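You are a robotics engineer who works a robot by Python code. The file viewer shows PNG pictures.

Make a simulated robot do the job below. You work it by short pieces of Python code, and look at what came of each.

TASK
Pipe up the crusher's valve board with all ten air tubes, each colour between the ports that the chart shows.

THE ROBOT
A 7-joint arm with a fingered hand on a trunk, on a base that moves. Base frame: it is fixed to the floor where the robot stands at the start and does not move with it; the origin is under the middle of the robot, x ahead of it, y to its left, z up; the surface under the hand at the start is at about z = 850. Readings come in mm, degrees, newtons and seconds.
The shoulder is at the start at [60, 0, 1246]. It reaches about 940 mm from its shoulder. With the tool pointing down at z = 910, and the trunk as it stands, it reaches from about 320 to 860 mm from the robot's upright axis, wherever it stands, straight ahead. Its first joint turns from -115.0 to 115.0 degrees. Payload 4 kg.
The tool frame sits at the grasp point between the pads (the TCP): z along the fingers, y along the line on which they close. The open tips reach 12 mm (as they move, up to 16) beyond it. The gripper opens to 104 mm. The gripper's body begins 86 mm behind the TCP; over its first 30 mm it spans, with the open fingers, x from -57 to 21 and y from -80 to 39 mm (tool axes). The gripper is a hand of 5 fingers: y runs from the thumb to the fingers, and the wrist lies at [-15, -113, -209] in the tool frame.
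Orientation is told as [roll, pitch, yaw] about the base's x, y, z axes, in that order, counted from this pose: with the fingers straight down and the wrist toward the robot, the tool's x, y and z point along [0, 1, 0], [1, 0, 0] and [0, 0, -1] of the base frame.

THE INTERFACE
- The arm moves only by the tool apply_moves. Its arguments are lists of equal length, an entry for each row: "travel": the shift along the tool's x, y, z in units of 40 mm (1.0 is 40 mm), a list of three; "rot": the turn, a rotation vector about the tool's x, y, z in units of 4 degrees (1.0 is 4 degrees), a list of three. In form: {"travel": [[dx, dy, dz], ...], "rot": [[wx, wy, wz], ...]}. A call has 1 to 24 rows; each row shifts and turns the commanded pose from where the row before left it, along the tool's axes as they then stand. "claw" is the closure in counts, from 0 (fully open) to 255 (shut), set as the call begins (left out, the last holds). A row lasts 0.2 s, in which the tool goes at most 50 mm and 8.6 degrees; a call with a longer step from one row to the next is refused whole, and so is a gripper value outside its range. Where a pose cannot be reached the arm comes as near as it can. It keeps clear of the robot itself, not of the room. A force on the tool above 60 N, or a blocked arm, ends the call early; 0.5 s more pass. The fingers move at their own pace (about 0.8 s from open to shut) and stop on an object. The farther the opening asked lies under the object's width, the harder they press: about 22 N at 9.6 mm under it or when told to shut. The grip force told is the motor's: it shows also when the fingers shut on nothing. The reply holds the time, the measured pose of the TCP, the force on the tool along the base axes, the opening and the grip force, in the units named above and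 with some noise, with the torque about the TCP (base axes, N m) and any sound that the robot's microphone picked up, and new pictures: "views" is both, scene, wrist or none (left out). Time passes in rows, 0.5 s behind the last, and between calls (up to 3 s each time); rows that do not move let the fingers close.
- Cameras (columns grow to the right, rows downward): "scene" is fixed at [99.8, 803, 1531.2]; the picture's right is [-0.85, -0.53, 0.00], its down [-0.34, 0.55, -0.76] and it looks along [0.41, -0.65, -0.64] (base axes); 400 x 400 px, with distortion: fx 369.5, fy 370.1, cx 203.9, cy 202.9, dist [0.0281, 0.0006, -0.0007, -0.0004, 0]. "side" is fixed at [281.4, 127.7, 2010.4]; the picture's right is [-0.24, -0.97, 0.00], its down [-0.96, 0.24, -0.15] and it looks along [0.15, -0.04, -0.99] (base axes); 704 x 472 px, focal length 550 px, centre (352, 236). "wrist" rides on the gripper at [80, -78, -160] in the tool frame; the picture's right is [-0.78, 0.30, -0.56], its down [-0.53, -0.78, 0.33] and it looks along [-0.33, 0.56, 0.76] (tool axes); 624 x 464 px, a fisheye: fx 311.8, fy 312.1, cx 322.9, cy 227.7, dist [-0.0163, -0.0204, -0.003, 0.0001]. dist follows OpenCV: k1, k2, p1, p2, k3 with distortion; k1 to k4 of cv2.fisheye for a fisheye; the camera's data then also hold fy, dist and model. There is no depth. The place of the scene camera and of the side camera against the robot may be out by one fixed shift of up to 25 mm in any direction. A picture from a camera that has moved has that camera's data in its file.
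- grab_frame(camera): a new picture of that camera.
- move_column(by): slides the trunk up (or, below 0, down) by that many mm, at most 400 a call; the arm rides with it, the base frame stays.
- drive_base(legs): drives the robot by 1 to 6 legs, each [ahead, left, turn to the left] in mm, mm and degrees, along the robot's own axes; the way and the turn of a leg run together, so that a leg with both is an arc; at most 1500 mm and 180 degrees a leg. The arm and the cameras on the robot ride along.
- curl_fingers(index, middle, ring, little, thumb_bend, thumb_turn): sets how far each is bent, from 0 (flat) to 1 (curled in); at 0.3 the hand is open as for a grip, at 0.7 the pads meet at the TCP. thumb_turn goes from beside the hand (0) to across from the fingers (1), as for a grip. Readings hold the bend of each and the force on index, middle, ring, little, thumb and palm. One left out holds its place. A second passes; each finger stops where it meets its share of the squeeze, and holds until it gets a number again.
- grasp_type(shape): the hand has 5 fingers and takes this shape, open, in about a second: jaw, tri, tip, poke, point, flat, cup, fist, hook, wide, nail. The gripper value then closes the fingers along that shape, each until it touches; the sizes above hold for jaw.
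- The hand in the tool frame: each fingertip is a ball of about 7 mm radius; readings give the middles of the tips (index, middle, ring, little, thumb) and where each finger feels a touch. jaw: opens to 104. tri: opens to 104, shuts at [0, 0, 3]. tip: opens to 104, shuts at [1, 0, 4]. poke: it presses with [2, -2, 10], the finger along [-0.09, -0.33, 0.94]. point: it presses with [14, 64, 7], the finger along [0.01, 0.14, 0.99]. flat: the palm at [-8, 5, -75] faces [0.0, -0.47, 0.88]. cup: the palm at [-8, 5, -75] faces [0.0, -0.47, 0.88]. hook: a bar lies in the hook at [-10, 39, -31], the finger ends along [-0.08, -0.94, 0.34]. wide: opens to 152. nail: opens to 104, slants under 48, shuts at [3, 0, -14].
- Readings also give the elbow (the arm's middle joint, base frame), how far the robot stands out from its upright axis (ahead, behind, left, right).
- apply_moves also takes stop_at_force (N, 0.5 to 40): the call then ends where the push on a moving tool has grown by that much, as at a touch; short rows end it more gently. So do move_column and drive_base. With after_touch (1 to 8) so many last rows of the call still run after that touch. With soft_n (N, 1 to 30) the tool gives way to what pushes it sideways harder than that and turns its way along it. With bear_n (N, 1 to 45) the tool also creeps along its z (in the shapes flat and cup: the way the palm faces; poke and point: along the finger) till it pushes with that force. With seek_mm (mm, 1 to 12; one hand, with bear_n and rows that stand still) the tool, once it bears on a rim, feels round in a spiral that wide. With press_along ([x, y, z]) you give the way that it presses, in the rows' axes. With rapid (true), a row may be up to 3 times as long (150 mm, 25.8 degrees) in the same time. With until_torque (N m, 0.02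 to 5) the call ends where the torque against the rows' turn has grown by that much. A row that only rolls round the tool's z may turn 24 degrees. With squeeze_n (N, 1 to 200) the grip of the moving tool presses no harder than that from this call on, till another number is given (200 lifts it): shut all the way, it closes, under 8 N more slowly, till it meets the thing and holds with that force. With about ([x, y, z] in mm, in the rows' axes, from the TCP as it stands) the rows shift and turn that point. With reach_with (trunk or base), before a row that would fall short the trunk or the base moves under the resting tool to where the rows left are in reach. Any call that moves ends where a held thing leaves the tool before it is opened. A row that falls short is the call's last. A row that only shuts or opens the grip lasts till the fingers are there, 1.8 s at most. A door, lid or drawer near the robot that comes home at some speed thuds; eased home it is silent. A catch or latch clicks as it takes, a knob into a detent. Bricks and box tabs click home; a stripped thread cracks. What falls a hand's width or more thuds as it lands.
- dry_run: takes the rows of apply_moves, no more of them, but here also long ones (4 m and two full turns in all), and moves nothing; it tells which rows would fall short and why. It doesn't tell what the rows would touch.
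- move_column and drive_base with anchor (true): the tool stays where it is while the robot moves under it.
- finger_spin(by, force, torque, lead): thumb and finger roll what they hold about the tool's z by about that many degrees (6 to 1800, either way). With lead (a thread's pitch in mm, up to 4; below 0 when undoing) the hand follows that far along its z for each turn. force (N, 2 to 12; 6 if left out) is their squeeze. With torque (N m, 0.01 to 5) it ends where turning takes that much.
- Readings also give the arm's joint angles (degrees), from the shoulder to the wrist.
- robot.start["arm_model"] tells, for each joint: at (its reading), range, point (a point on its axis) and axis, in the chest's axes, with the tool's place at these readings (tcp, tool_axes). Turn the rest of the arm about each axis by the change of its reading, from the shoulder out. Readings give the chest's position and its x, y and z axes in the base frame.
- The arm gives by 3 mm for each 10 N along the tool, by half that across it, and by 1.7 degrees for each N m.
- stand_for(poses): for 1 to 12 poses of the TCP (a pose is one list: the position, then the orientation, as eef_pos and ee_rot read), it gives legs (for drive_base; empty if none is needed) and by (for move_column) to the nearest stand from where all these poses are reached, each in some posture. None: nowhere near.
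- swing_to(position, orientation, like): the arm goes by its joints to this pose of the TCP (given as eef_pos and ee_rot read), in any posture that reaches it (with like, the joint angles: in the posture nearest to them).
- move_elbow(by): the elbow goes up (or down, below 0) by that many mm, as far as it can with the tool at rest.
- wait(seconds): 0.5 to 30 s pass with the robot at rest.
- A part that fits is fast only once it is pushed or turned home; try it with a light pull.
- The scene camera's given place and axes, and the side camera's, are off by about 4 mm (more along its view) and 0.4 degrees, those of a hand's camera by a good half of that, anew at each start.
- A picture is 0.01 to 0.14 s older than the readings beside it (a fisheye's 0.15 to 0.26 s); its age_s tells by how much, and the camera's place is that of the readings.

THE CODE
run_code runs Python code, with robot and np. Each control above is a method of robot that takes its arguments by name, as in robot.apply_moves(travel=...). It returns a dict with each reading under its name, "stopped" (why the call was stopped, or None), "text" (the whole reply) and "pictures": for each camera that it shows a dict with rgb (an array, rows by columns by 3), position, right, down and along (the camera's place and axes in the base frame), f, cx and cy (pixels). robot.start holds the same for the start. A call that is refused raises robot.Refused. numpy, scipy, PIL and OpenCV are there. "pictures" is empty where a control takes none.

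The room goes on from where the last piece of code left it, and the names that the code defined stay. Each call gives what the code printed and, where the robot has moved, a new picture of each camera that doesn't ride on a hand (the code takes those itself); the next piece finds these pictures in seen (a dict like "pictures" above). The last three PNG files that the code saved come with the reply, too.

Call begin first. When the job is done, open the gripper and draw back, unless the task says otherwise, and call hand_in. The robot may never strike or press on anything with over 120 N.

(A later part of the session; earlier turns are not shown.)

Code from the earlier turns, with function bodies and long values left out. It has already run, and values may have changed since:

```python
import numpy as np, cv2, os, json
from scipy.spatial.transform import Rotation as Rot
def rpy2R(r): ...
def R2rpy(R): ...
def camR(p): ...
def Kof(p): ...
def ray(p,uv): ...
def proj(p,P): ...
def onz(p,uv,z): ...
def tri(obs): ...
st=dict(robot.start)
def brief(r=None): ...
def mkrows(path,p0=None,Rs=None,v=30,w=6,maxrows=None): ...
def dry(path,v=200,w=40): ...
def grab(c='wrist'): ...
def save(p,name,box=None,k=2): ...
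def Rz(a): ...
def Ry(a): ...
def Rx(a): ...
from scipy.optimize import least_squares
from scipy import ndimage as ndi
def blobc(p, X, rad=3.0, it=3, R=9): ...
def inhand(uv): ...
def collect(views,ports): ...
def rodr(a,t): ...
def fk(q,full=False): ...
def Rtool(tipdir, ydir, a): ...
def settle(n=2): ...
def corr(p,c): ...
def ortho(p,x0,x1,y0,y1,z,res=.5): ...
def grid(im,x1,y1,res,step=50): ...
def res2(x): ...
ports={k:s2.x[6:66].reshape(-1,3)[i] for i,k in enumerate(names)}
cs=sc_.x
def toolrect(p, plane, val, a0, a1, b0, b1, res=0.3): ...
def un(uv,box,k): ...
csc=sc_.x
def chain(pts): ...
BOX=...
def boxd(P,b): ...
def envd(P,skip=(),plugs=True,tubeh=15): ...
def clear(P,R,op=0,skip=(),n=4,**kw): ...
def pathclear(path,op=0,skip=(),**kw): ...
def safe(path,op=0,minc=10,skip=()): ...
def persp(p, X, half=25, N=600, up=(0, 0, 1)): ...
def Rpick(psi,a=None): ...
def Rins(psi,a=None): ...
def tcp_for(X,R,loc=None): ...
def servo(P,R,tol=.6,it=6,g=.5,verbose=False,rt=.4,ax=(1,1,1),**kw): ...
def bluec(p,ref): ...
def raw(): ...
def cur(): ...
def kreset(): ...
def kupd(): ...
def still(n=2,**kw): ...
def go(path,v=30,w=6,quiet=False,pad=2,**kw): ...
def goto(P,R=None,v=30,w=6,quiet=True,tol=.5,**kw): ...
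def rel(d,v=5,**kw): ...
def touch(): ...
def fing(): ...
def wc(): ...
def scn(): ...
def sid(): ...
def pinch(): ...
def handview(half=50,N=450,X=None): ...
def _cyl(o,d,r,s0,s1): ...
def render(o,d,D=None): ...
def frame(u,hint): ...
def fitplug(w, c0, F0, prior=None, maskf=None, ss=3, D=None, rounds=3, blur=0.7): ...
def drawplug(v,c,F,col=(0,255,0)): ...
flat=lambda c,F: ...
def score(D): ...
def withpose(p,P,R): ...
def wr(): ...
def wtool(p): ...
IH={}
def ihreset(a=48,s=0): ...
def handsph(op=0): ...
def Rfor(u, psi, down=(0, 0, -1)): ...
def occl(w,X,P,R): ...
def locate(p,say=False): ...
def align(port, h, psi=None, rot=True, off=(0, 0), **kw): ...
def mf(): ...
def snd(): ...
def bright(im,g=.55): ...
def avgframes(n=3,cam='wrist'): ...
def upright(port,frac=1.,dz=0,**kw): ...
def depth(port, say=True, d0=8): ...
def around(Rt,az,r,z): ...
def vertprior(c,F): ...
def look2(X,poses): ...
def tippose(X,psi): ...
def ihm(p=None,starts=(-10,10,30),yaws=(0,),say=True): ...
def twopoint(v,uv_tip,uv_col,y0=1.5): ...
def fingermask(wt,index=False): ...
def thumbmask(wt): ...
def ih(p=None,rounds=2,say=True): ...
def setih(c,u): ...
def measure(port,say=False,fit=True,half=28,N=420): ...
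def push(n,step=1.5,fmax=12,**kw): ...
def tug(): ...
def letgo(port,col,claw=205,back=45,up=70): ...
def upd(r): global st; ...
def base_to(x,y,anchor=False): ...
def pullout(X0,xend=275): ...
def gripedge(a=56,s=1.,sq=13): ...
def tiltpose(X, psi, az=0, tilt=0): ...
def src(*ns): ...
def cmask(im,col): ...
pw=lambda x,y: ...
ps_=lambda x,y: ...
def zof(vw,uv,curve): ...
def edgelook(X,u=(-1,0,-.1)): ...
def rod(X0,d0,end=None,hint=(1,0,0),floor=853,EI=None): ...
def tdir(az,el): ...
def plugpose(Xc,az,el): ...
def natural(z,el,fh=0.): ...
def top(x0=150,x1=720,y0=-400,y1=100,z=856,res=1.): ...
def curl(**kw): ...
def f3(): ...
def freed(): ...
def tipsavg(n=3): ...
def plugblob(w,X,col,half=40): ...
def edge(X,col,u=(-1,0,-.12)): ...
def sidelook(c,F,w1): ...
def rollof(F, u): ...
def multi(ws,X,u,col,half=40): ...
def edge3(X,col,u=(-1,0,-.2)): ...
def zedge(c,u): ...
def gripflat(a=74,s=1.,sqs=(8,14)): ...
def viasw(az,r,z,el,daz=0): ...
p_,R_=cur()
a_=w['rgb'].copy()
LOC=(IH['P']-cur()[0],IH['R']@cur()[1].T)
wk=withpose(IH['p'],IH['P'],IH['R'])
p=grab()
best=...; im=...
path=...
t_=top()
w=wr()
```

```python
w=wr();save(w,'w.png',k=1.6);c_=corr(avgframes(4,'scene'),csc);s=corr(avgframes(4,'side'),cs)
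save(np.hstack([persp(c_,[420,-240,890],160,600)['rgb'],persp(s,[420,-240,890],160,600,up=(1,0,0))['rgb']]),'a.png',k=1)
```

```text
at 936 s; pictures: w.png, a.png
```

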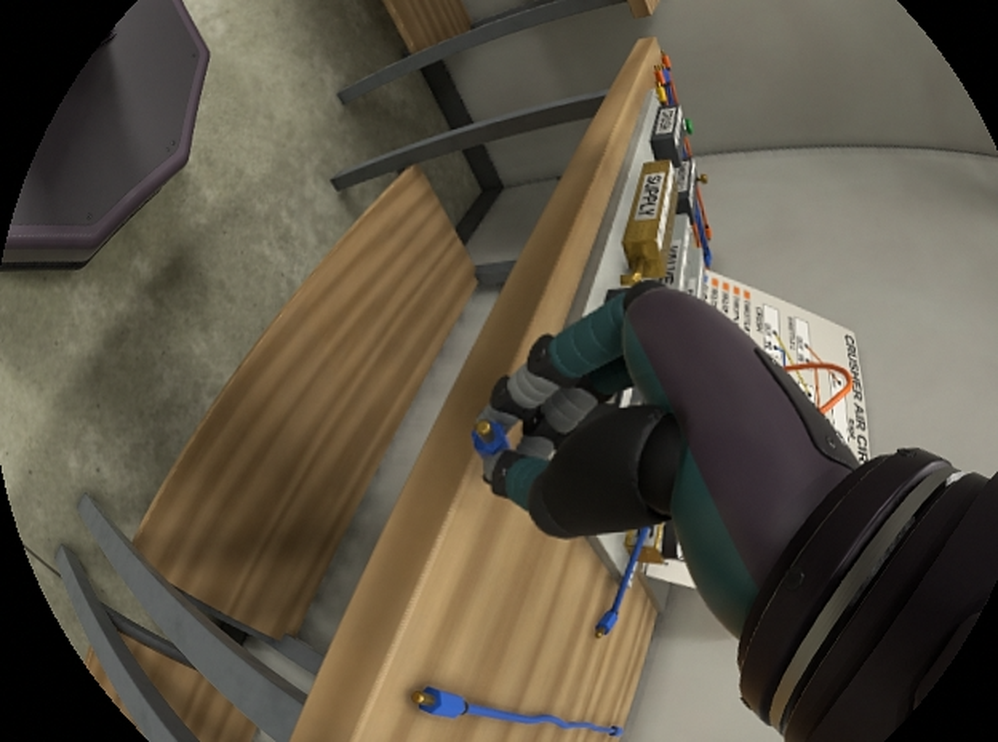

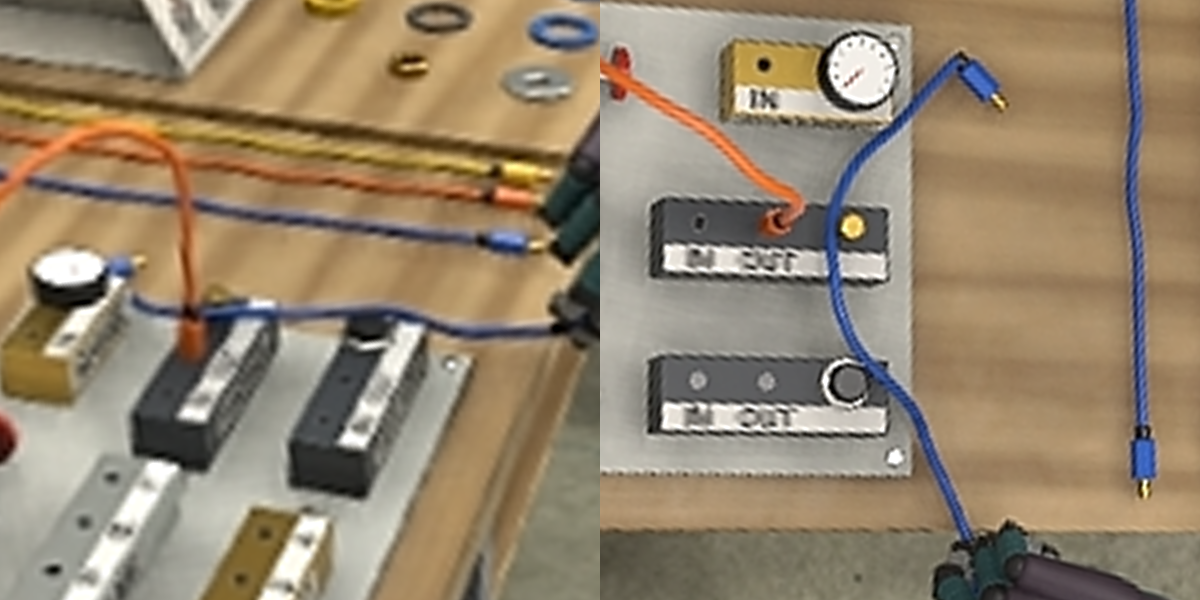

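```python
p_,R_=cur()
path=[(p_+[0,5,70],R_),(p_+[-30,-10,85],R_),(p_+[-72,-25,70],R_)]
print(safe(path,minc=3));go(path,v=8,w=3,quiet=True);f3()
t1=top(150,720,-400,-100)
path=[(p_+[-85,-20,0],R_)]
if st['finger forces'][4]>3 and safe(path,minc=3): go(path,v=8,quiet=True);f3()
save(np.hstack([t1,top(150,720,-400,-100)]),'a.png',k=1)
```

```text
True
bend [0.64, 0.72, 0.71] ff [11.9, 0.0, 13.6] tips [[8.6, 11.9, 4.8], [-8.9, 0.8, 1.9], [0.3, -5.3, 1.6]] ['touch: [[7.8, 8.8, 5.5], -, -, -, [0.6, -0.7, 3.4]]'] F [2.8, 2.1, -1.1]
bend [0.64, 0.72, 0.7] ff [11.9, 0.1, 13.7] tips [[8.6, 11.9, 4.8], [-10.3, 0.9, 0.7], [1.4, -5.3, 2.3]] ['touch: [[7.6, 9.4, 4.6], -, -, -, [0.2, -1.3, 3.0]]'] F [1.1, 0.2, 0.2]
at 944 s; pictures: scene, side, a.png
```

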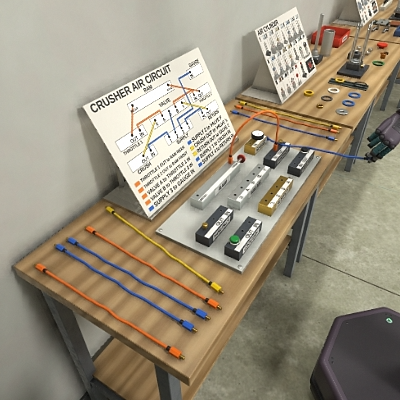

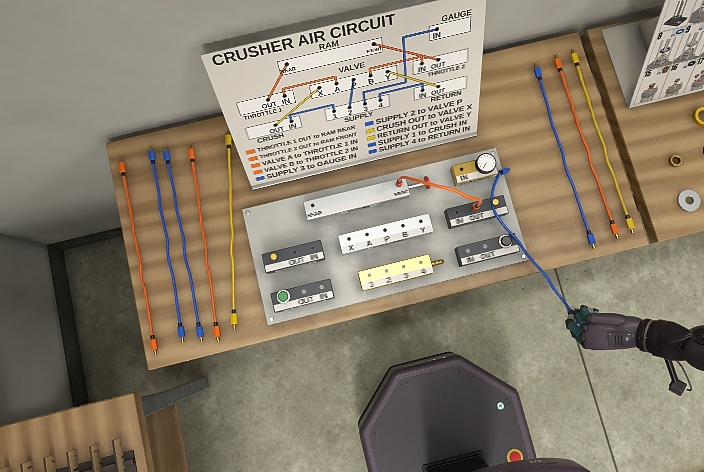

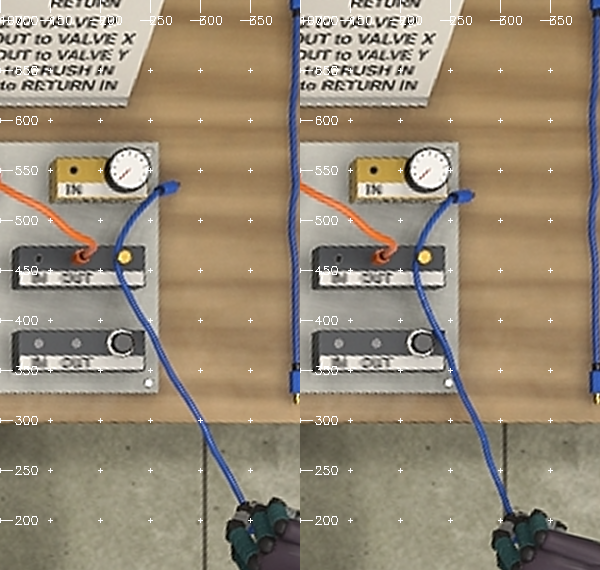

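```python
p_,R_=cur()
path=[([225,-260,940],Rz(-5)@R_),([255,-160,985],Rz(-25)@R_),([290,-95,1020],Rz(-40)@R_)]
print(safe(path,minc=3));go(path,v=10,w=3,quiet=True,stop_at_force=3);f3()
c_=corr(avgframes(2,'scene'),csc);s=corr(avgframes(2,'side'),cs)
save(np.hstack([persp(c_,[420,-200,910],160,600)['rgb'],persp(s,[420,-200,890],160,600,up=(1,0,0))['rgb']]),'a.png',k=.9)
```

```text
True
bend [0.64, 0.72, 0.71] ff [11.9, 0.0, 14.9] tips [[8.6, 11.9, 4.8], [-10.3, 0.9, 0.7], [-0.1, -5.7, 1.9]] ['touch: [[8.4, 9.0, 4.9], -, -, -, [0.5, -1.5, 2.8]]'] F [1.2, -0.1, -0.6]
at 956 s; pictures: scene, side, a.png
```

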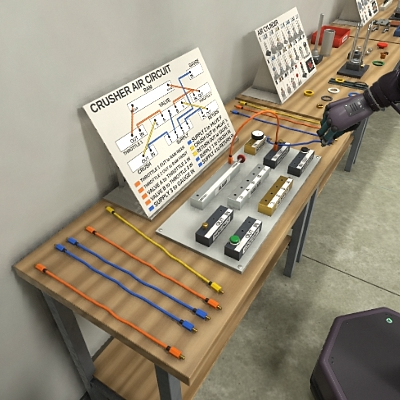

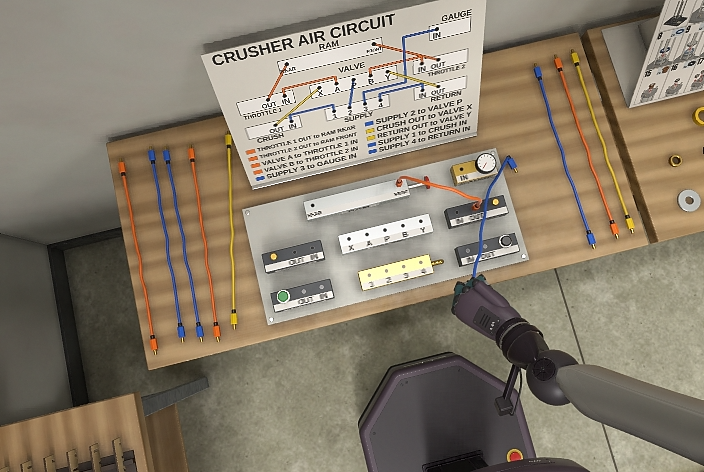

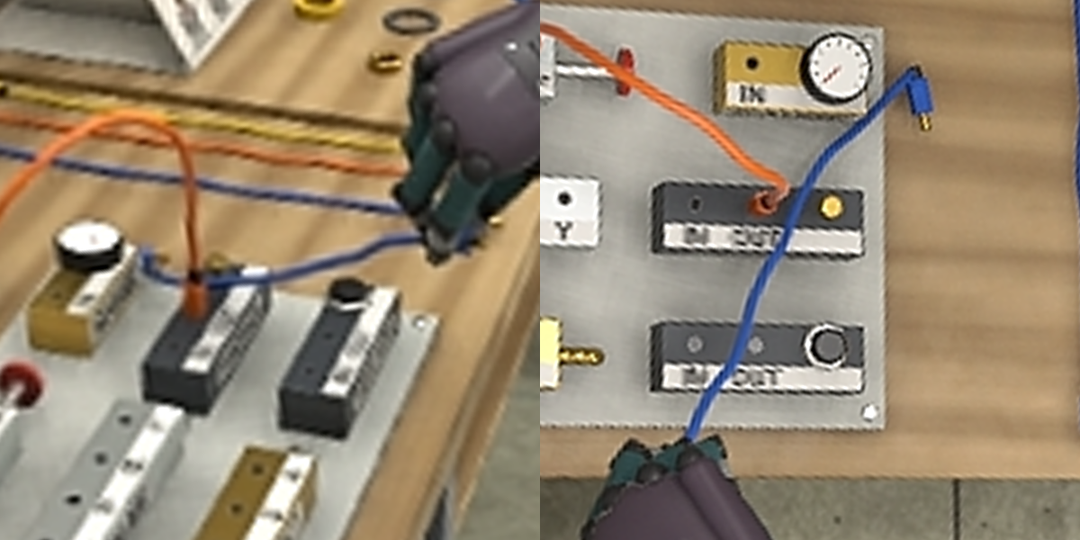

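```python
Rb=R_.copy()
path=[([330,-150,1092],Rz(-30)@Rb),([305,-230,1095],Rz(-12)@Rb),([298,-310,1092],Rb)]
print(safe(path,minc=3));go(path,v=10,w=3,quiet=True,stop_at_force=3);f3();t1=top(150,720,-400,-100)
path=[([232,-312,1005],Rb),([192,-312,915],Rb),([185,-310,868],Rb)]
if st['finger forces'][4]>3 and not st['stopped'] and safe(path,minc=3): go(path,v=10,quiet=True,stop_at_force=3);f3()
save(np.hstack([t1,top(150,720,-400,-100)]),'a.png',k=1)
```

```text
True
bend [0.64, 0.72, 0.7] ff [12.0, 0.0, 14.6] tips [[8.6, 11.9, 4.8], [-9.5, 0.8, 1.2], [0.7, -5.1, 2.0]] ['touch: [[7.8, 10.4, 5.1], -, -, -, [0.9, -1.5, 3.7]]'] F [-0.2, -0.5, 0.1]
bend [0.64, 0.72, 0.7] ff [12.3, 0.0, 14.6] tips [[9.2, 12.9, 4.9], [-9.5, 0.8, 1.2], [0.7, -5.1, 2.0]] ['touch: [[8.3, 9.8, 4.9], -, -, -, [1.2, -1.1, 2.9]]'] F [-0.5, 0.1, 0.5]
at 980 s; pictures: scene, side, a.png
```

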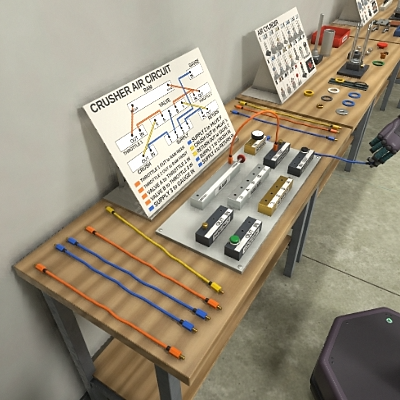

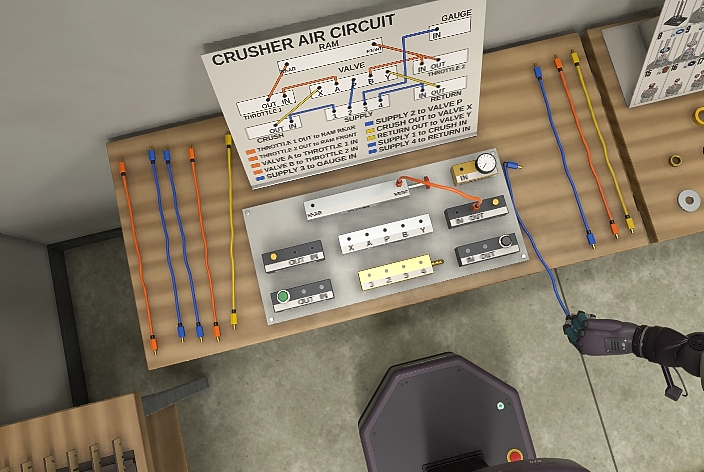

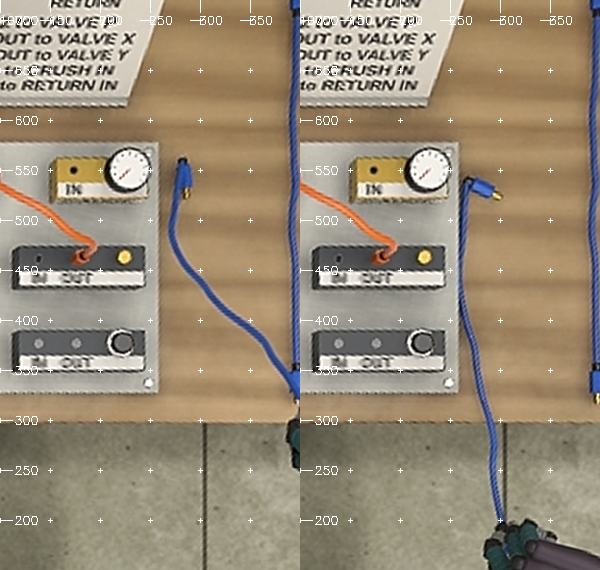

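```python
path=[([240,-312,863],Rb),([272,-314,861],Rb)]
print(safe(path,minc=2),clear(*path[-1]));go(path,v=6,quiet=True,stop_at_force=3);f3()
still(5,claw=205,squeeze_n=12);IH['held']=False;f3()
p_,R_=cur();go([(p_+[-12,0,12],R_),(p_+[-15,0,60],R_)],v=10,quiet=True,stop_at_force=3)
t1=top(200,720,-400,-200,z=850,res=.8);save(t1,'a.png',k=1)
```

```text
True [(15.3, 'mid', 'table'), (20.2, 'thumb', 'table'), (26.9, 'index', 'table'), (51.4, 'curl', 'table')]
bend [0.63, 0.72, 0.7] ff [12.1, 0.0, 15.0] tips [[10.2, 13.1, 5.3], [-9.5, 0.8, 1.2], [0.7, -5.1, 2.0]] ['touch: [[8.1, 10.3, 5.2], -, -, -, [0.7, -1.2, 3.8]]'] F [0.2, 0.0, 0.3]
bend [0.62, 0.62, 0.61] ff [0.0, 0.1, 0.0] tips [[8.7, 16.9, 4.4], [-9.0, 16.8, 3.9], [0.4, -18.5, 3.9]] [] F [0.1, 0.7, -0.6]
at 992 s; pictures: scene, side, a.png
```

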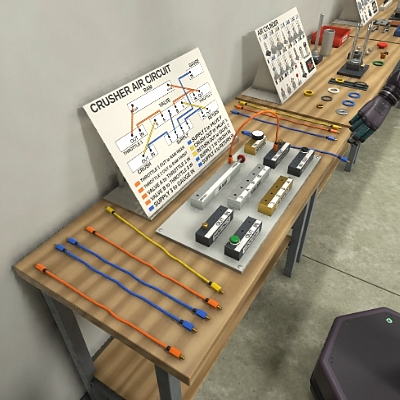

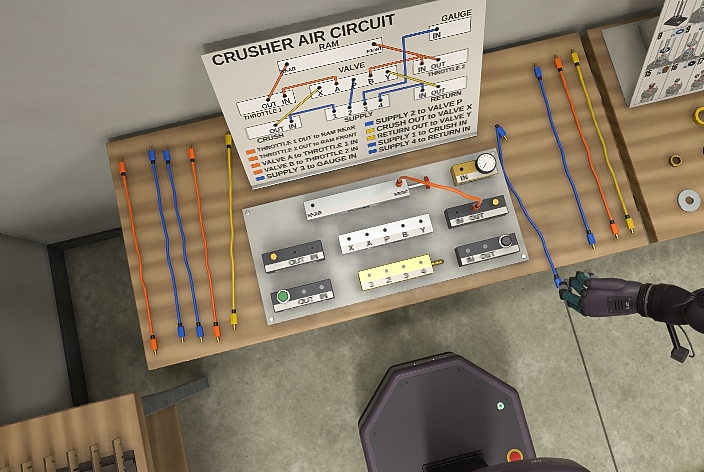

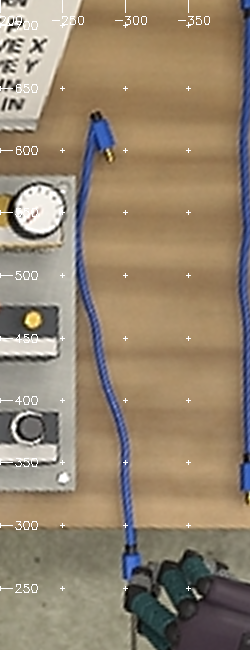

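```python
def edge3(X,col,u=(-1,0,-.3)):
    R=rpy2R([0,0,88]);ws=[]
    for d,z in (((10,80),905),((-12,-62),890),((6,0),888)):
        P=np.array([X[0]+d[0],X[1]+d[1],z]);cl=clear(P,R,op=8,n=1)[0]
        if cl[0]<10: P[2]+=10-cl[0]
        if not ws:
            if not safe([(P,R)],op=8,minc=5): return None
        goto(P,R,v=25);ws.append(wr())
    c,F,ims=multi(ws,[X[0],X[1],846],u,col);u=F[:,2];z=zedge(c,u);cs_=[]
    for w in ws:
        c1=fitplug(w,c,F,rounds=1,prior=lambda c_,F_:np.r_[(c_[2]-c[2])/.5,(F_[:,2]-u)/.03])[0];d=c1-w['position'];cs_.append(w['position']+d*(z-w['position'][2])/d[2])
    print('z',round(z,1),np.array(cs_).round(1).tolist());c=(cs_[0]+cs_[2]*2)/3;IH.update(ec=c,eF=F,ws=ws);return ims
ims=edge3([269,-305],'b');save(np.hstack(ims),'a.png',k=1)
```

```text
multi [ 266.2 -307.   845.8] u [-92.6 -14.7 -34.6] px [0.5 0.5] rolls [-9.  2.] e [0.11, 0.14]
z 842.2 [[266.8, -307.1, 842.2], [268.9, -306.8, 842.2], [268.0, -305.7, 842.2]]
at 996 s; pictures: scene, side, a.png
```

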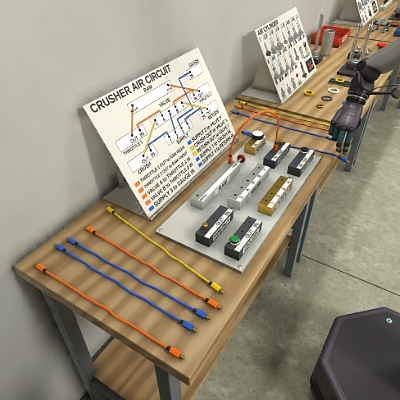

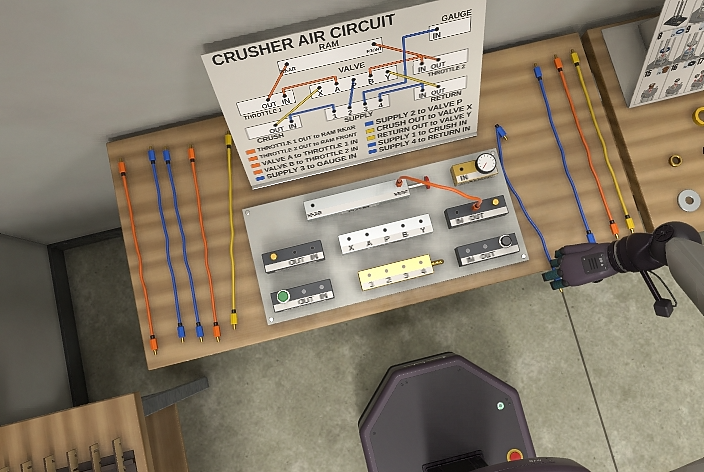

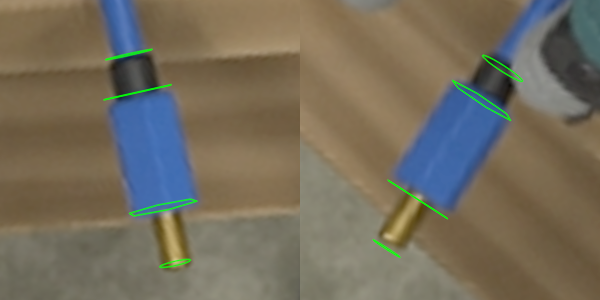

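```python
IH['ec']=IH['ec']+[0,0,.4]
ims=gripflat(a=72,s=1.,sqs=(8,15));save(np.hstack(ims),'a.png',k=1)
```

```text
[(18.8, 'mid', 'table'), (21.4, 'thumb', 'table')] [ -2.3  -3.4 100.3]
inhand a 72.8 yaw 0.2 s 1.8 c [ 1.4 -2.8  4.5] tip [22.2 -2.7 10.9] e 0.09
bend [0.67, 0.68, 0.65] ff [2.1, 0.9, 2.9] tips [[9.4, 10.1, 5.7], [-9.5, 10.9, 3.7], [-0.2, -15.3, 2.3]] ['touch: [[8.2, 4.9, 5.1], [-8.4, 5.3, 1.3], -, -, [-0.8, -9.1, 2.4]]'] F [0.6, -0.1, -0.2]
inhand a 70.7 yaw -2.3 s 1.7 c [ 1.3 -2.3  4.3] tip [21.9 -3.1 11.5] e 0.10
bend [0.67, 0.68, 0.66] ff [4.3, 3.3, 7.3] tips [[9.1, 9.5, 5.7], [-9.5, 10.9, 3.7], [-1.4, -14.2, 3.2]] ['touch: [[7.8, 5.1, 4.9], [-9.0, 4.8, 1.1], -, -, [0.1, -9.0, 2.3]]'] F [0.8, 0.5, 0.3]
inhand a 71.2 yaw -5.2 s 1.6 c [ 1.2 -1.4  4.4] tip [21.8 -3.4 11.4] e 0.12
bend [0.67, 0.7, 0.66] ff [6.0, 4.2, 9.2] tips [[9.1, 9.5, 5.7], [-8.9, 7.9, 3.7], [-0.5, -11.7, 1.4]] ['touch: [[7.6, 3.5, 4.6], [-7.8, 3.6, 0.8], -, -, [0.5, -7.8, 2.2]]'] F [0.1, 1.3, -0.2]
inhand a 66.3 yaw -10.5 s 1.6 c [ 1.4 -0.3  4.2] tip [21.  -4.3 12.8] e 0.14
at 1007 s; pictures: scene, side, a.png
```

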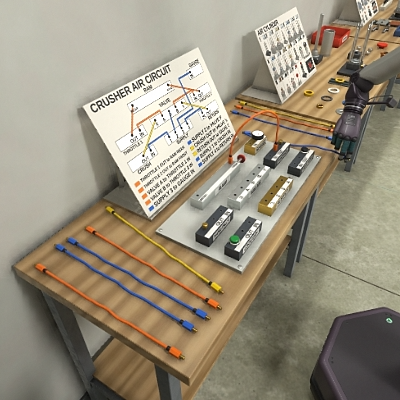

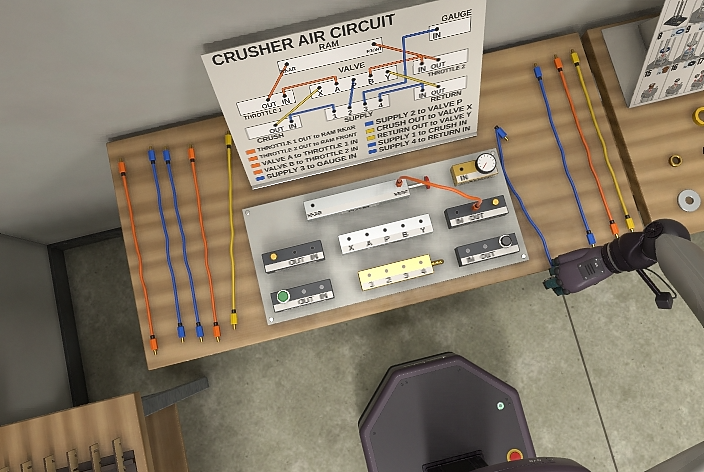

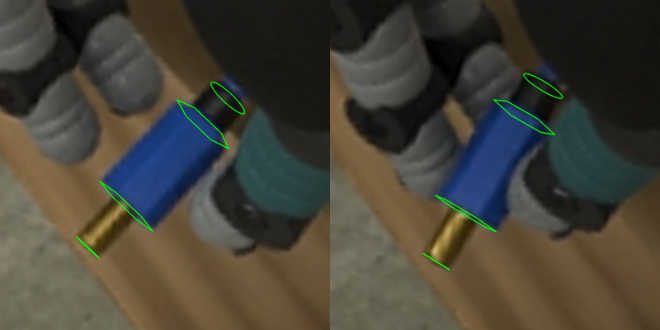

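```python
def feel(n=3):
    # mean offset (touch point - ball centre) of index, middle, thumb, and their forces
    O=[];Ff=[]
    for i in range(n):
        if i: still(1)
        t=touch();t=json.loads(t[0].split(':',1)[1].replace('-,','null,').replace('-]','null]')) if t else [None]*5
        O.append([np.array(t[j])-st['fingertips'][j] if t[j] is not None else np.full(3,np.nan) for j in (0,1,4)]);Ff.append([st['finger forces'][j] for j in (0,1,4)])
    import warnings
    with warnings.catch_warnings():
        warnings.simplefilter('ignore');return np.nanmean(O,0),np.mean(Ff,0)
def centre(a,tries=4,tol=.55):
    nz=np.array([-np.cos(np.radians(a)),0,np.sin(np.radians(a))])
    for i in range(tries):
        still(7,claw=255,squeeze_n=3);O,Ff=feel();d=O@nz;m=np.nanmean(d) if np.isfinite(d).any() else np.nan;print('feel',np.round(d,1),Ff,'tips y',[st['fingertips'][j][1] for j in (0,1,4)])
        if abs(m)<tol and Ff[:2].min()>.7: return True
        still(3,claw=212,squeeze_n=12)
        if not np.isfinite(m) or i==tries-1: return False
        p_,R_=cur();goto(p_+R_@nz*np.clip(m*1.4,-3,3),R_,v=1,tol=.4)
rel([0,0,-8],v=4,quiet=True);still(4,claw=210,squeeze_n=12)
p_,R_=cur();goto(p_+R_@[0,-1.2,0]+[0,0,1.7],R_,v=1,tol=.4);ihreset(72,1);ims=[ih()]
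ok=centre(72);print(ok)
if ok:
    ih();rel([0,0,8],v=4,quiet=True)
    for q in (8,14):
        if st['finger forces'][4]<2: break
        still(4,claw=255,squeeze_n=q);f3();im=ih()
    ims.append(im)
save(np.hstack(ims),'a.png',k=.8)
```

```text
inhand a 65.7 yaw 2.9 s 3.3 c [2.5 0.4 5.6] tip [22.4  1.5 14.6] e 0.17
feel [ 2.1 -0.   2.3] [0.7 2.5 2.9] tips y [10.0, 11.5, -13.8]
feel [ 0.7 -3.3 -1. ] [2.2 1.4 3. ] tips y [11.9, 10.6, -12.1]
feel [ 1.1 -1.3 -1.1] [2.4 1.7 3.9] tips y [9.4, 10.8, -13.5]
True
inhand a 67.1 yaw -7.6 s 5.9 c [ 5.2 -1.2  6.1] tip [25.1 -4.  14.5] e 0.24
bend [0.66, 0.67, 0.67] ff [4.7, 3.9, 8.2] tips [[9.0, 9.4, 5.0], [-9.1, 11.4, 3.9], [0.4, -11.7, 2.7]] ['touch: [[8.4, 4.9, 5.4], [-7.9, 5.8, 2.8], -, -, [0.6, -5.8, 1.6]]'] F [0.6, -0.9, 0.9]
inhand a 67.8 yaw -6.2 s 6.0 c [ 5.3 -0.6  6.2] tip [25.3 -2.9 14.4] e 0.21
bend [0.67, 0.67, 0.68] ff [7.8, 5.6, 14.0] tips [[8.8, 8.8, 3.7], [-9.7, 9.4, 2.6], [-1.8, -10.9, 2.5]] ['touch: [[8.1, 5.1, 5.8], [-9.2, 6.1, 1.4], -, -, [0.6, -5.9, 1.6]]'] F [-0.3, -0.3, -0.3]
inhand a 69.7 yaw -9.1 s 5.6 c [ 5.1 -0.7  5.8] tip [25.3 -4.2 13.2] e 0.19
at 1028 s; pictures: scene, side, a.png
```

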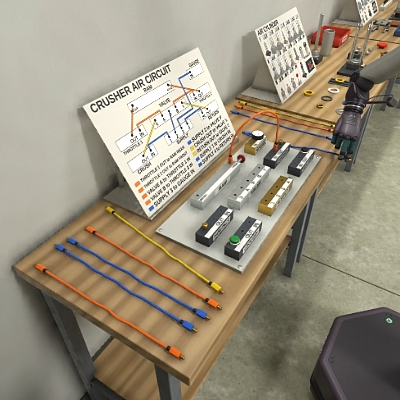

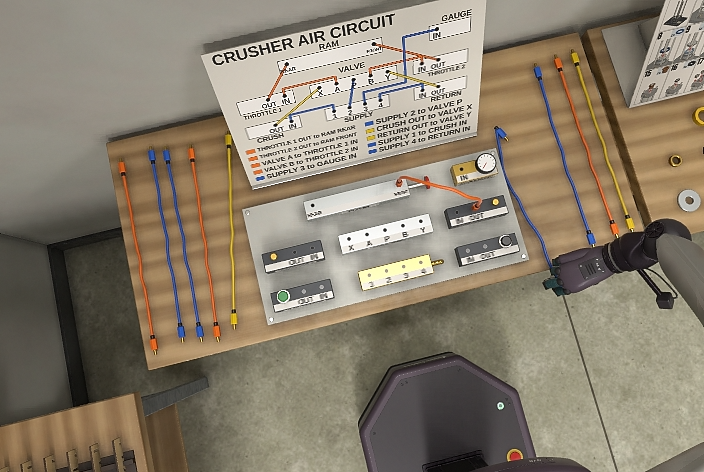

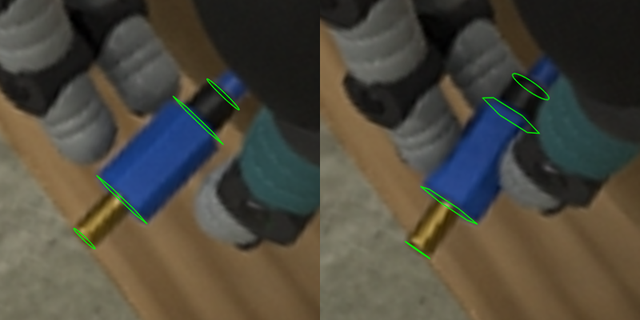

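```python
rel([0,0,-8],v=4,quiet=True);still(4,claw=210,squeeze_n=12);ims=[ih()]
p_,R_=cur();u=np.array([np.sin(np.radians(70)),0,np.cos(np.radians(70))])
goto(p_+R_@(u*(IH['s']-1.5)+[0,IH['c'][1]+.8,0]),R_,v=1,tol=.4);ihreset(70,1.5);ims.append(ih())
def firm(sqs=(8,14)):
    im=ih();rel([0,0,8],v=4,quiet=True)
    for q in sqs:
        if st['finger forces'][4]<2: break
        still(4,claw=255,squeeze_n=q);f3();im=ih()
    return im
ok=centre(72);print(ok)
if ok: ims.append(firm())
save(np.hstack(ims),'a.png',k=.8)
```

```text
inhand a 68.7 yaw 0.6 s 6.8 c [5.9 2.5 6.6] tip [26.3  2.8 14.6] e 0.15
inhand a 70.5 yaw 1.4 s 1.2 c [ 0.8 -0.2  4.6] tip [21.3  0.4 11.9] e 0.14
feel [ 3.1 -2.4  3.1] [1.1 1.6 2.6] tips y [9.6, 11.1, -14.7]
feel [ 2.1 -2.8 -1.9] [2.5 2.4 4.4] tips y [11.9, 10.8, -12.5]
feel [ 2.4 -2.4  0.5] [1.7 1.7 3.4] tips y [12.5, 12.6, -12.4]
True
inhand a 69.3 yaw -0.1 s 2.2 c [ 1.7 -0.4  4.9] tip [22.1 -0.4 12.6] e 0.19
bend [0.67, 0.66, 0.67] ff [3.9, 3.9, 7.9] tips [[9.6, 11.0, 3.9], [-8.5, 11.4, 4.4], [-1.4, -11.4, 3.1]] ['touch: [[8.2, 6.1, 5.9], [-7.9, 6.7, 1.9], -, -, [0.3, -7.0, 1.9]]'] F [-0.6, -0.2, -0.3]
inhand a 68.1 yaw -2.0 s 1.9 c [ 1.5 -0.2  4.6] tip [21.7 -1.  12.7] e 0.14
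bend [0.67, 0.67, 0.67] ff [6.7, 6.4, 12.4] tips [[9.6, 11.0, 3.9], [-8.5, 11.4, 4.4], [-1.0, -11.3, 2.4]] ['touch: [[7.9, 6.0, 4.6], [-7.5, 7.4, 1.2], -, -, [0.4, -6.1, 0.2]]'] F [-0.1, 1.1, -1.1]
inhand a 68.1 yaw -4.1 s 2.0 c [1.6 0.3 4.8] tip [21.8 -1.2 12.9] e 0.17
at 1049 s; pictures: scene, side, a.png
```

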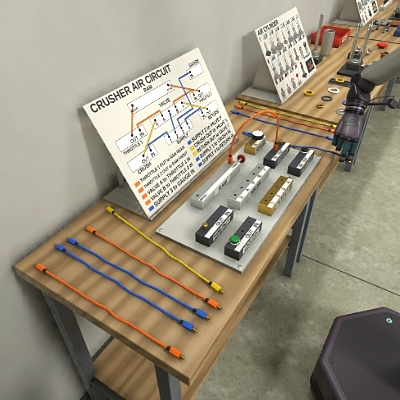

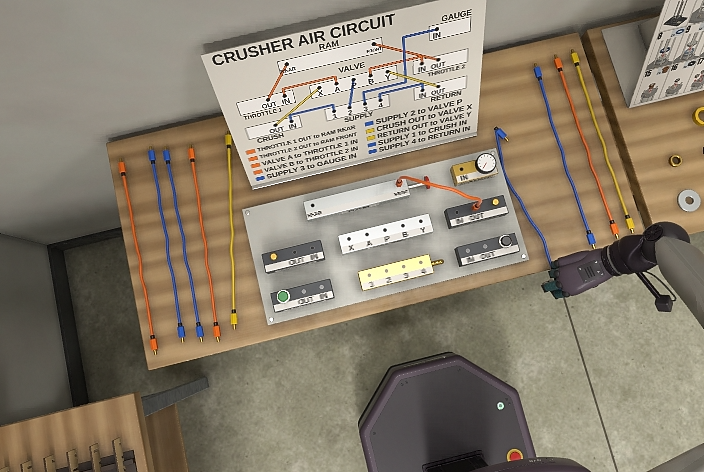

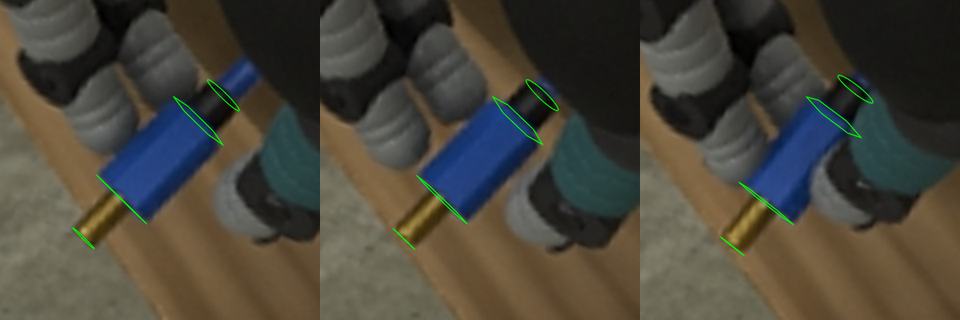

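```python
still(15);f3();ih()
path1=[plugpose([235,-303,900],3,10),plugpose([160,-290,980],0,5),plugpose([105,-268,1035],0,5)]
print(safe(path1,minc=3));go(path1,v=12,w=3,quiet=True);f3();im=ih()
t_=top();save(np.hstack([t_,cv2.resize(im,(t_.shape[0],)*2)]),'a.png',k=.8);print(st['joint angles'],st['elbow'])
```

```text
bend [0.67, 0.67, 0.67] ff [6.6, 6.3, 12.5] tips [[9.6, 11.0, 3.9], [-8.5, 11.4, 4.4], [-1.0, -11.3, 2.4]] ['touch: [[8.0, 5.9, 5.2], [-8.5, 8.4, 0.3], -, -, [-0.1, -5.7, 0.9]]'] F [0.4, -0.3, -0.7]
inhand a 67.9 yaw -3.1 s 1.6 c [1.2 0.4 4.7] tip [21.4 -0.7 12.9] e 0.20
True
bend [0.67, 0.67, 0.67] ff [6.7, 6.4, 12.4] tips [[9.6, 11.0, 3.9], [-8.5, 11.4, 4.4], [-1.0, -11.3, 2.4]] ['touch: [[7.8, 6.3, 4.9], [-8.9, 8.3, 0.7], -, -, [0.5, -5.2, 1.3]]'] F [0.2, -0.6, -0.1]
inhand a 61.8 yaw -0.2 s 1.1 c [ 0.9 -0.1  4.1] tip [20.1 -0.1 14.3] e 0.22
[79.5, 44.0, 36.2, 107.2, -6.9, 73.1, -120.4] [-37.0, -300.5, 1490.6]
at 1058 s; pictures: scene, side, a.png
```

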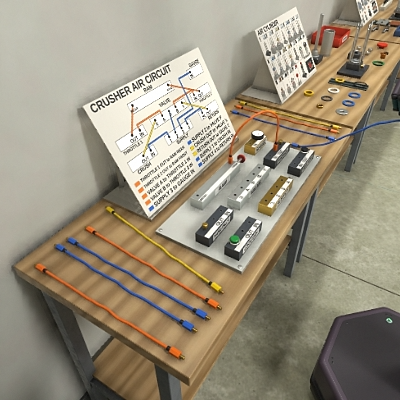

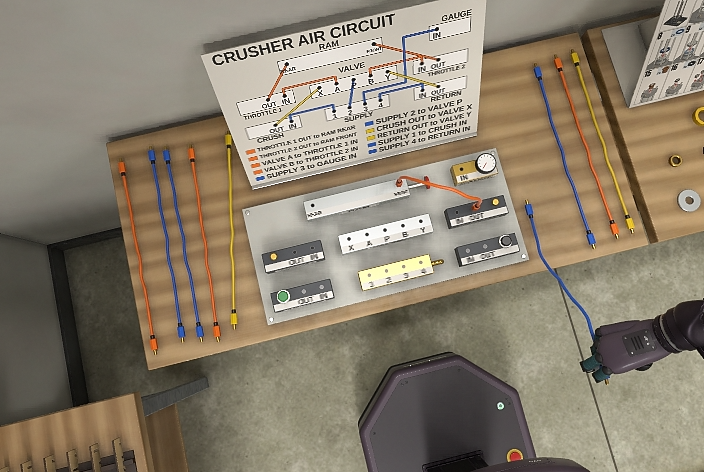

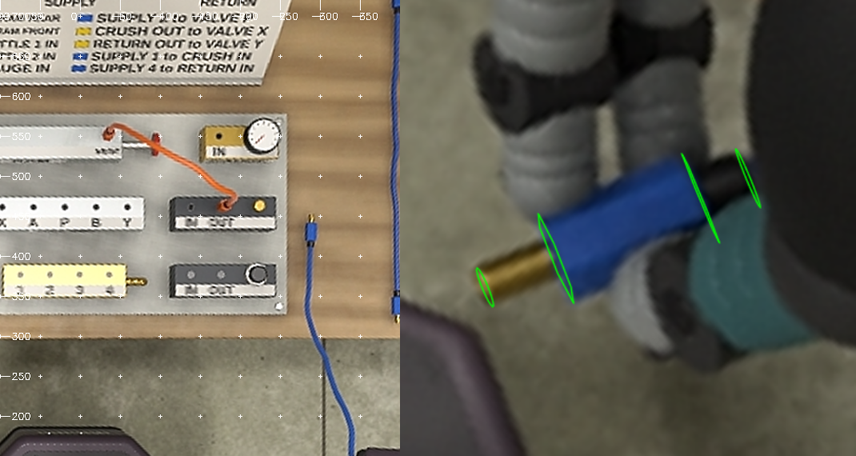

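```python
Sw=np.array([413,-286,856]);setih(np.array([1.2,.2,4.5]),[np.sin(np.radians(66)),-.02,np.cos(np.radians(66))])
path=[viasw(-8,262,1058,22),viasw(-35,245,1065,30),viasw(-60,243,1068,32,5),viasw(-80,245,1068,30,15),viasw(-82,278,1066,25,15)]
print(safe(path,minc=3));go(path,v=10,w=3,quiet=True);f3();im=ih()
t_=top();save(np.hstack([t_,cv2.resize(im,(t_.shape[0],)*2)]),'a.png',k=.8);print(st['joint angles'],st['elbow'])
```

```text
True
bend [0.67, 0.67, 0.68] ff [6.9, 5.8, 11.7] tips [[8.9, 9.5, 3.3], [-8.5, 11.4, 4.4], [-1.0, -11.3, 2.4]] ['touch: [[8.5, 5.7, 4.4], [-8.6, 7.6, 2.0], -, -, [0.0, -5.6, 1.1]]'] F [0.7, -0.7, -0.7]
inhand a 66.2 yaw -1.4 s 1.6 c [1.2 0.1 4.7] tip [21.1 -0.4 13.5] e 0.60
[24.9, 27.8, 27.9, 119.0, 54.3, 2.1, -79.7] [68.7, -128.0, 1557.6]
at 1068 s; pictures: scene, side, a.png
```

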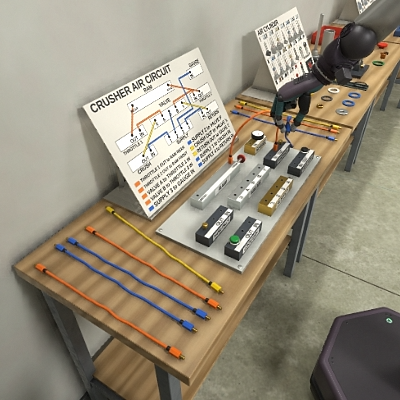

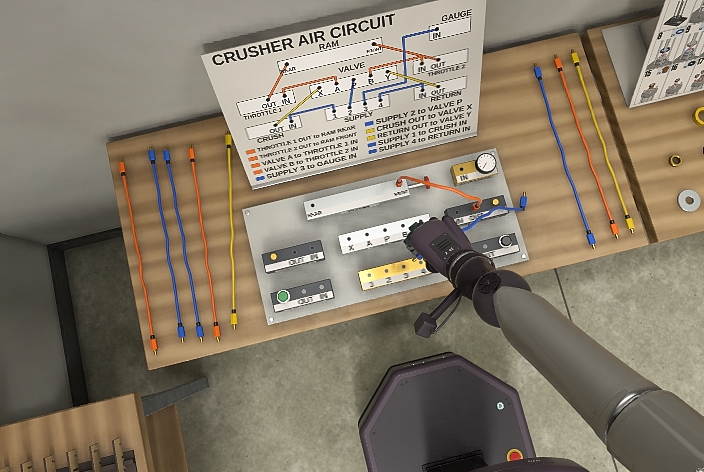

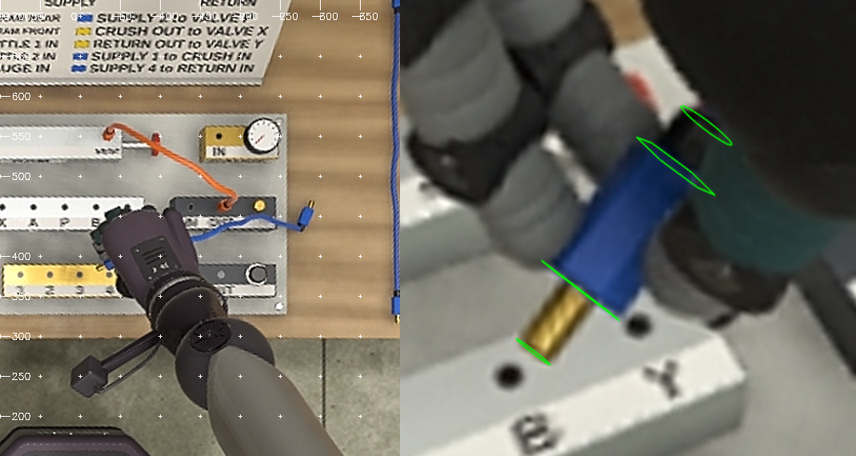

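```python
def cast(o,d):
    # nearest hit of rays on the block boxes or the chart: distance and normal
    T=np.full(len(d),np.inf);Nn=np.zeros((len(d),3))
    for k,b in BOX.items():
        if k in ('wall','stuff','chart2'): continue
        lo=np.array(b[0::2],float);hi=np.array(b[1::2],float);t1=(lo-o)/d;t2=(hi-o)/d;tn=np.minimum(t1,t2);t=tn.max(1);ok=(t<np.maximum(t1,t2).min(1))&(t>0)&(t<T)
        T[ok]=t[ok];Nn[ok]=np.eye(3)[tn.argmax(1)[ok]]*(0 if k in ('rod','dial','k1','k2','btn1','btn2') else 1)
    n=np.array([-.863,0,.506]);t=((np.array([615,0,857])-o)@n)/(d@n);X=o+d*t[:,None];ok=(t>0)&(t<T)&(X[:,1]>-226)&(X[:,1]<272)&(X[:,2]<1135)&(X[:,2]>857);T[ok]=t[ok];Nn[ok]=n
    return T,Nn
def handmask(w):
    S,lab=handsph(10);S=S[lab!='cam'];wt=wtool(w);m=np.zeros((464,624),np.uint8)
    for s_ in np.vstack([S,[[5,0,8,22]]]):
        L=np.linalg.norm(s_[:3]-wt['position']);q=proj(wt,s_[:3])[0];cv2.circle(m,(int(q[0]),int(q[1])),int(312*np.arcsin(min((s_[3]+8)/L,1))),1,-1)
    return m>0
def mkkey(w):
    g=cv2.GaussianBlur(cv2.cvtColor(w['rgb'],cv2.COLOR_RGB2GRAY).astype(np.float32),(0,0),.7);yy,xx=np.mgrid[:464,:624]
    bad=handmask(w)|(np.hypot(xx-w['cx'],yy-w['cy'])>290)|ndi.binary_dilation(cmask(w['rgb'],'b')|cmask(w['rgb'],'o'),iterations=4)
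    uv=cv2.goodFeaturesToTrack(g,400,.02,7,mask=(~bad).astype(np.uint8))[:,0].astype(float);d=ray(w,uv);T,Nn=cast(w['position'],d);ok=np.isfinite(T)&(np.abs((Nn*d).sum(1))>.3)
    for off in ((6,0),(-6,0),(0,6),(0,-6)):
        T2,N2=cast(w['position'],ray(w,uv+off));ok&=np.abs(np.nan_to_num(T2,posinf=1e4)-np.nan_to_num(T,posinf=1e5))<.06*np.nan_to_num(T,posinf=1)
    return dict(w=w,g=g,X=w['position']+d[ok]*T[ok,None],N=Nn[ok])
def rloc(p,keys,P=None,R=None,say=True):
    P0,R0_=cur();P=P0 if P is None else P;R=R0_ if R is None else R;hm=handmask(p)
    g=cv2.GaussianBlur(cv2.cvtColor(p['rgb'],cv2.COLOR_RGB2GRAY).astype(np.float32),(0,0),.7);gy,gx=np.mgrid[-6:7,-6:7];G=np.c_[gx.ravel(),gy.ravel()]
    for S_ in (7,2):
        w=withpose(p,P,R);XX=[];UV=[]
        for K in keys:
            q=proj(w,K['X']);T,_=cast(w['position'],(K['X']-w['position'])/np.linalg.norm(K['X']-w['position'],axis=1,keepdims=True))
            for X,n,uv,t in zip(K['X'],K['N'],q,T):
                i=np.round(uv).astype(int);m=6+S_
                if i.min()<m or i[0]>623-m or i[1]>463-m or hm[i[1],i[0]] or np.hypot(uv[0]-p['cx'],uv[1]-p['cy'])>290 or t<np.linalg.norm(X-w['position'])-3: continue
                d=ray(w,i+G);dn=d@n
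                if np.abs(dn).min()<.25: continue
                k_=proj(K['w'],w['position']+d*(((X-w['position'])@n)/dn)[:,None]).astype(np.float32)
                tp=cv2.remap(K['g'],k_[:,0].reshape(13,13),k_[:,1].reshape(13,13),cv2.INTER_LINEAR)
                r=cv2.matchTemplate(g[i[1]-m:i[1]+m+1,i[0]-m:i[0]+m+1],tp,cv2.TM_CCOEFF_NORMED);y,x=np.unravel_index(r.argmax(),r.shape)
                if r[y,x]<.85 or min(x,y)==0 or max(x,y)==2*S_: continue
                dx=(r[y,x-1]-r[y,x+1])/2/(r[y,x-1]-2*r[y,x]+r[y,x+1]);dy=(r[y-1,x]-r[y+1,x])/2/(r[y-1,x]-2*r[y,x]+r[y+1,x])
                XX.append(X);UV.append(uv+[x-S_+dx,y-S_+dy])
        if len(XX)<10: print('rloc: few',len(XX));return P,R
        XX=np.array(XX);UV=np.array(UV)
        f=lambda x:np.r_[((proj(withpose(p,P0+x[:3],Rot.from_rotvec(x[3:],degrees=True).as_matrix()@R0_),XX)-UV)/.5).ravel(),x/[1.5,1.5,1.5,.4,.4,.4]]
        s=least_squares(f,np.r_[P-P0,Rot.from_matrix(R@R0_.T).as_rotvec(degrees=True)],loss='cauchy',f_scale=1.);P=P0+s.x[:3];R=Rot.from_rotvec(s.x[3:],degrees=True).as_matrix()@R0_
    e=np.linalg.norm(s.fun[:-6].reshape(-1,2),axis=1)*.5
    if say: print('rloc',s.x[:3],np.round(s.x[3:],2).tolist(),'n',len(XX),'near',int((XX[:,0]<580).sum()),'med px %.2f'%np.median(e))
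    return P,R
KEYS=[mkkey(wk)];print(len(KEYS[0]['X']),LOC[0])
path=[viasw(-81,272,1015,55,25),tippose(ports['S3']+[0,0,35],45),tippose(ports['S3']+[0,0,12],50)]
print(safe(path,minc=3));go(path,v=10,w=3,quiet=True);f3();still(2);p=grab();im=ih(p);P,R=rloc(p,KEYS);print(P+R@IH['tip']-ports['S3'],np.degrees(R@IH['u']))
t_=top();save(np.hstack([t_,cv2.resize(bright(im,.7),(t_.shape[0],)*2)]),'a.png',k=.8);print(st['joint angles'],st['elbow'])
```

```text
257 [-0.8  1.3 -0.4]
True
bend [0.67, 0.67, 0.68] ff [7.1, 5.4, 11.8] tips [[8.9, 9.5, 3.3], [-8.9, 10.6, 3.7], [-0.1, -11.0, 3.8]] ['touch: [[7.9, 6.2, 5.6], [-7.6, 6.7, 0.9], -, -, [0.0, -6.0, 1.4]]'] F [-0.3, 0.2, -0.8]
inhand a 73.7 yaw -3.0 s 2.2 c [ 2.1 -0.3  3.6] tip [23.  -1.4  9.7] e 0.37
rloc [-1.1  1.7  0.9] [0.11, -0.04, -0.18] n 127 near 47 med px 0.08
[-5.   4.5 14.7] [ -6.9   3.7 -56.8]
[-1.5, 72.4, 18.4, 123.0, 11.8, -89.3, -88.7] [251.7, -53.3, 1351.5]
at 1076 s; pictures: scene, side, a.png
```

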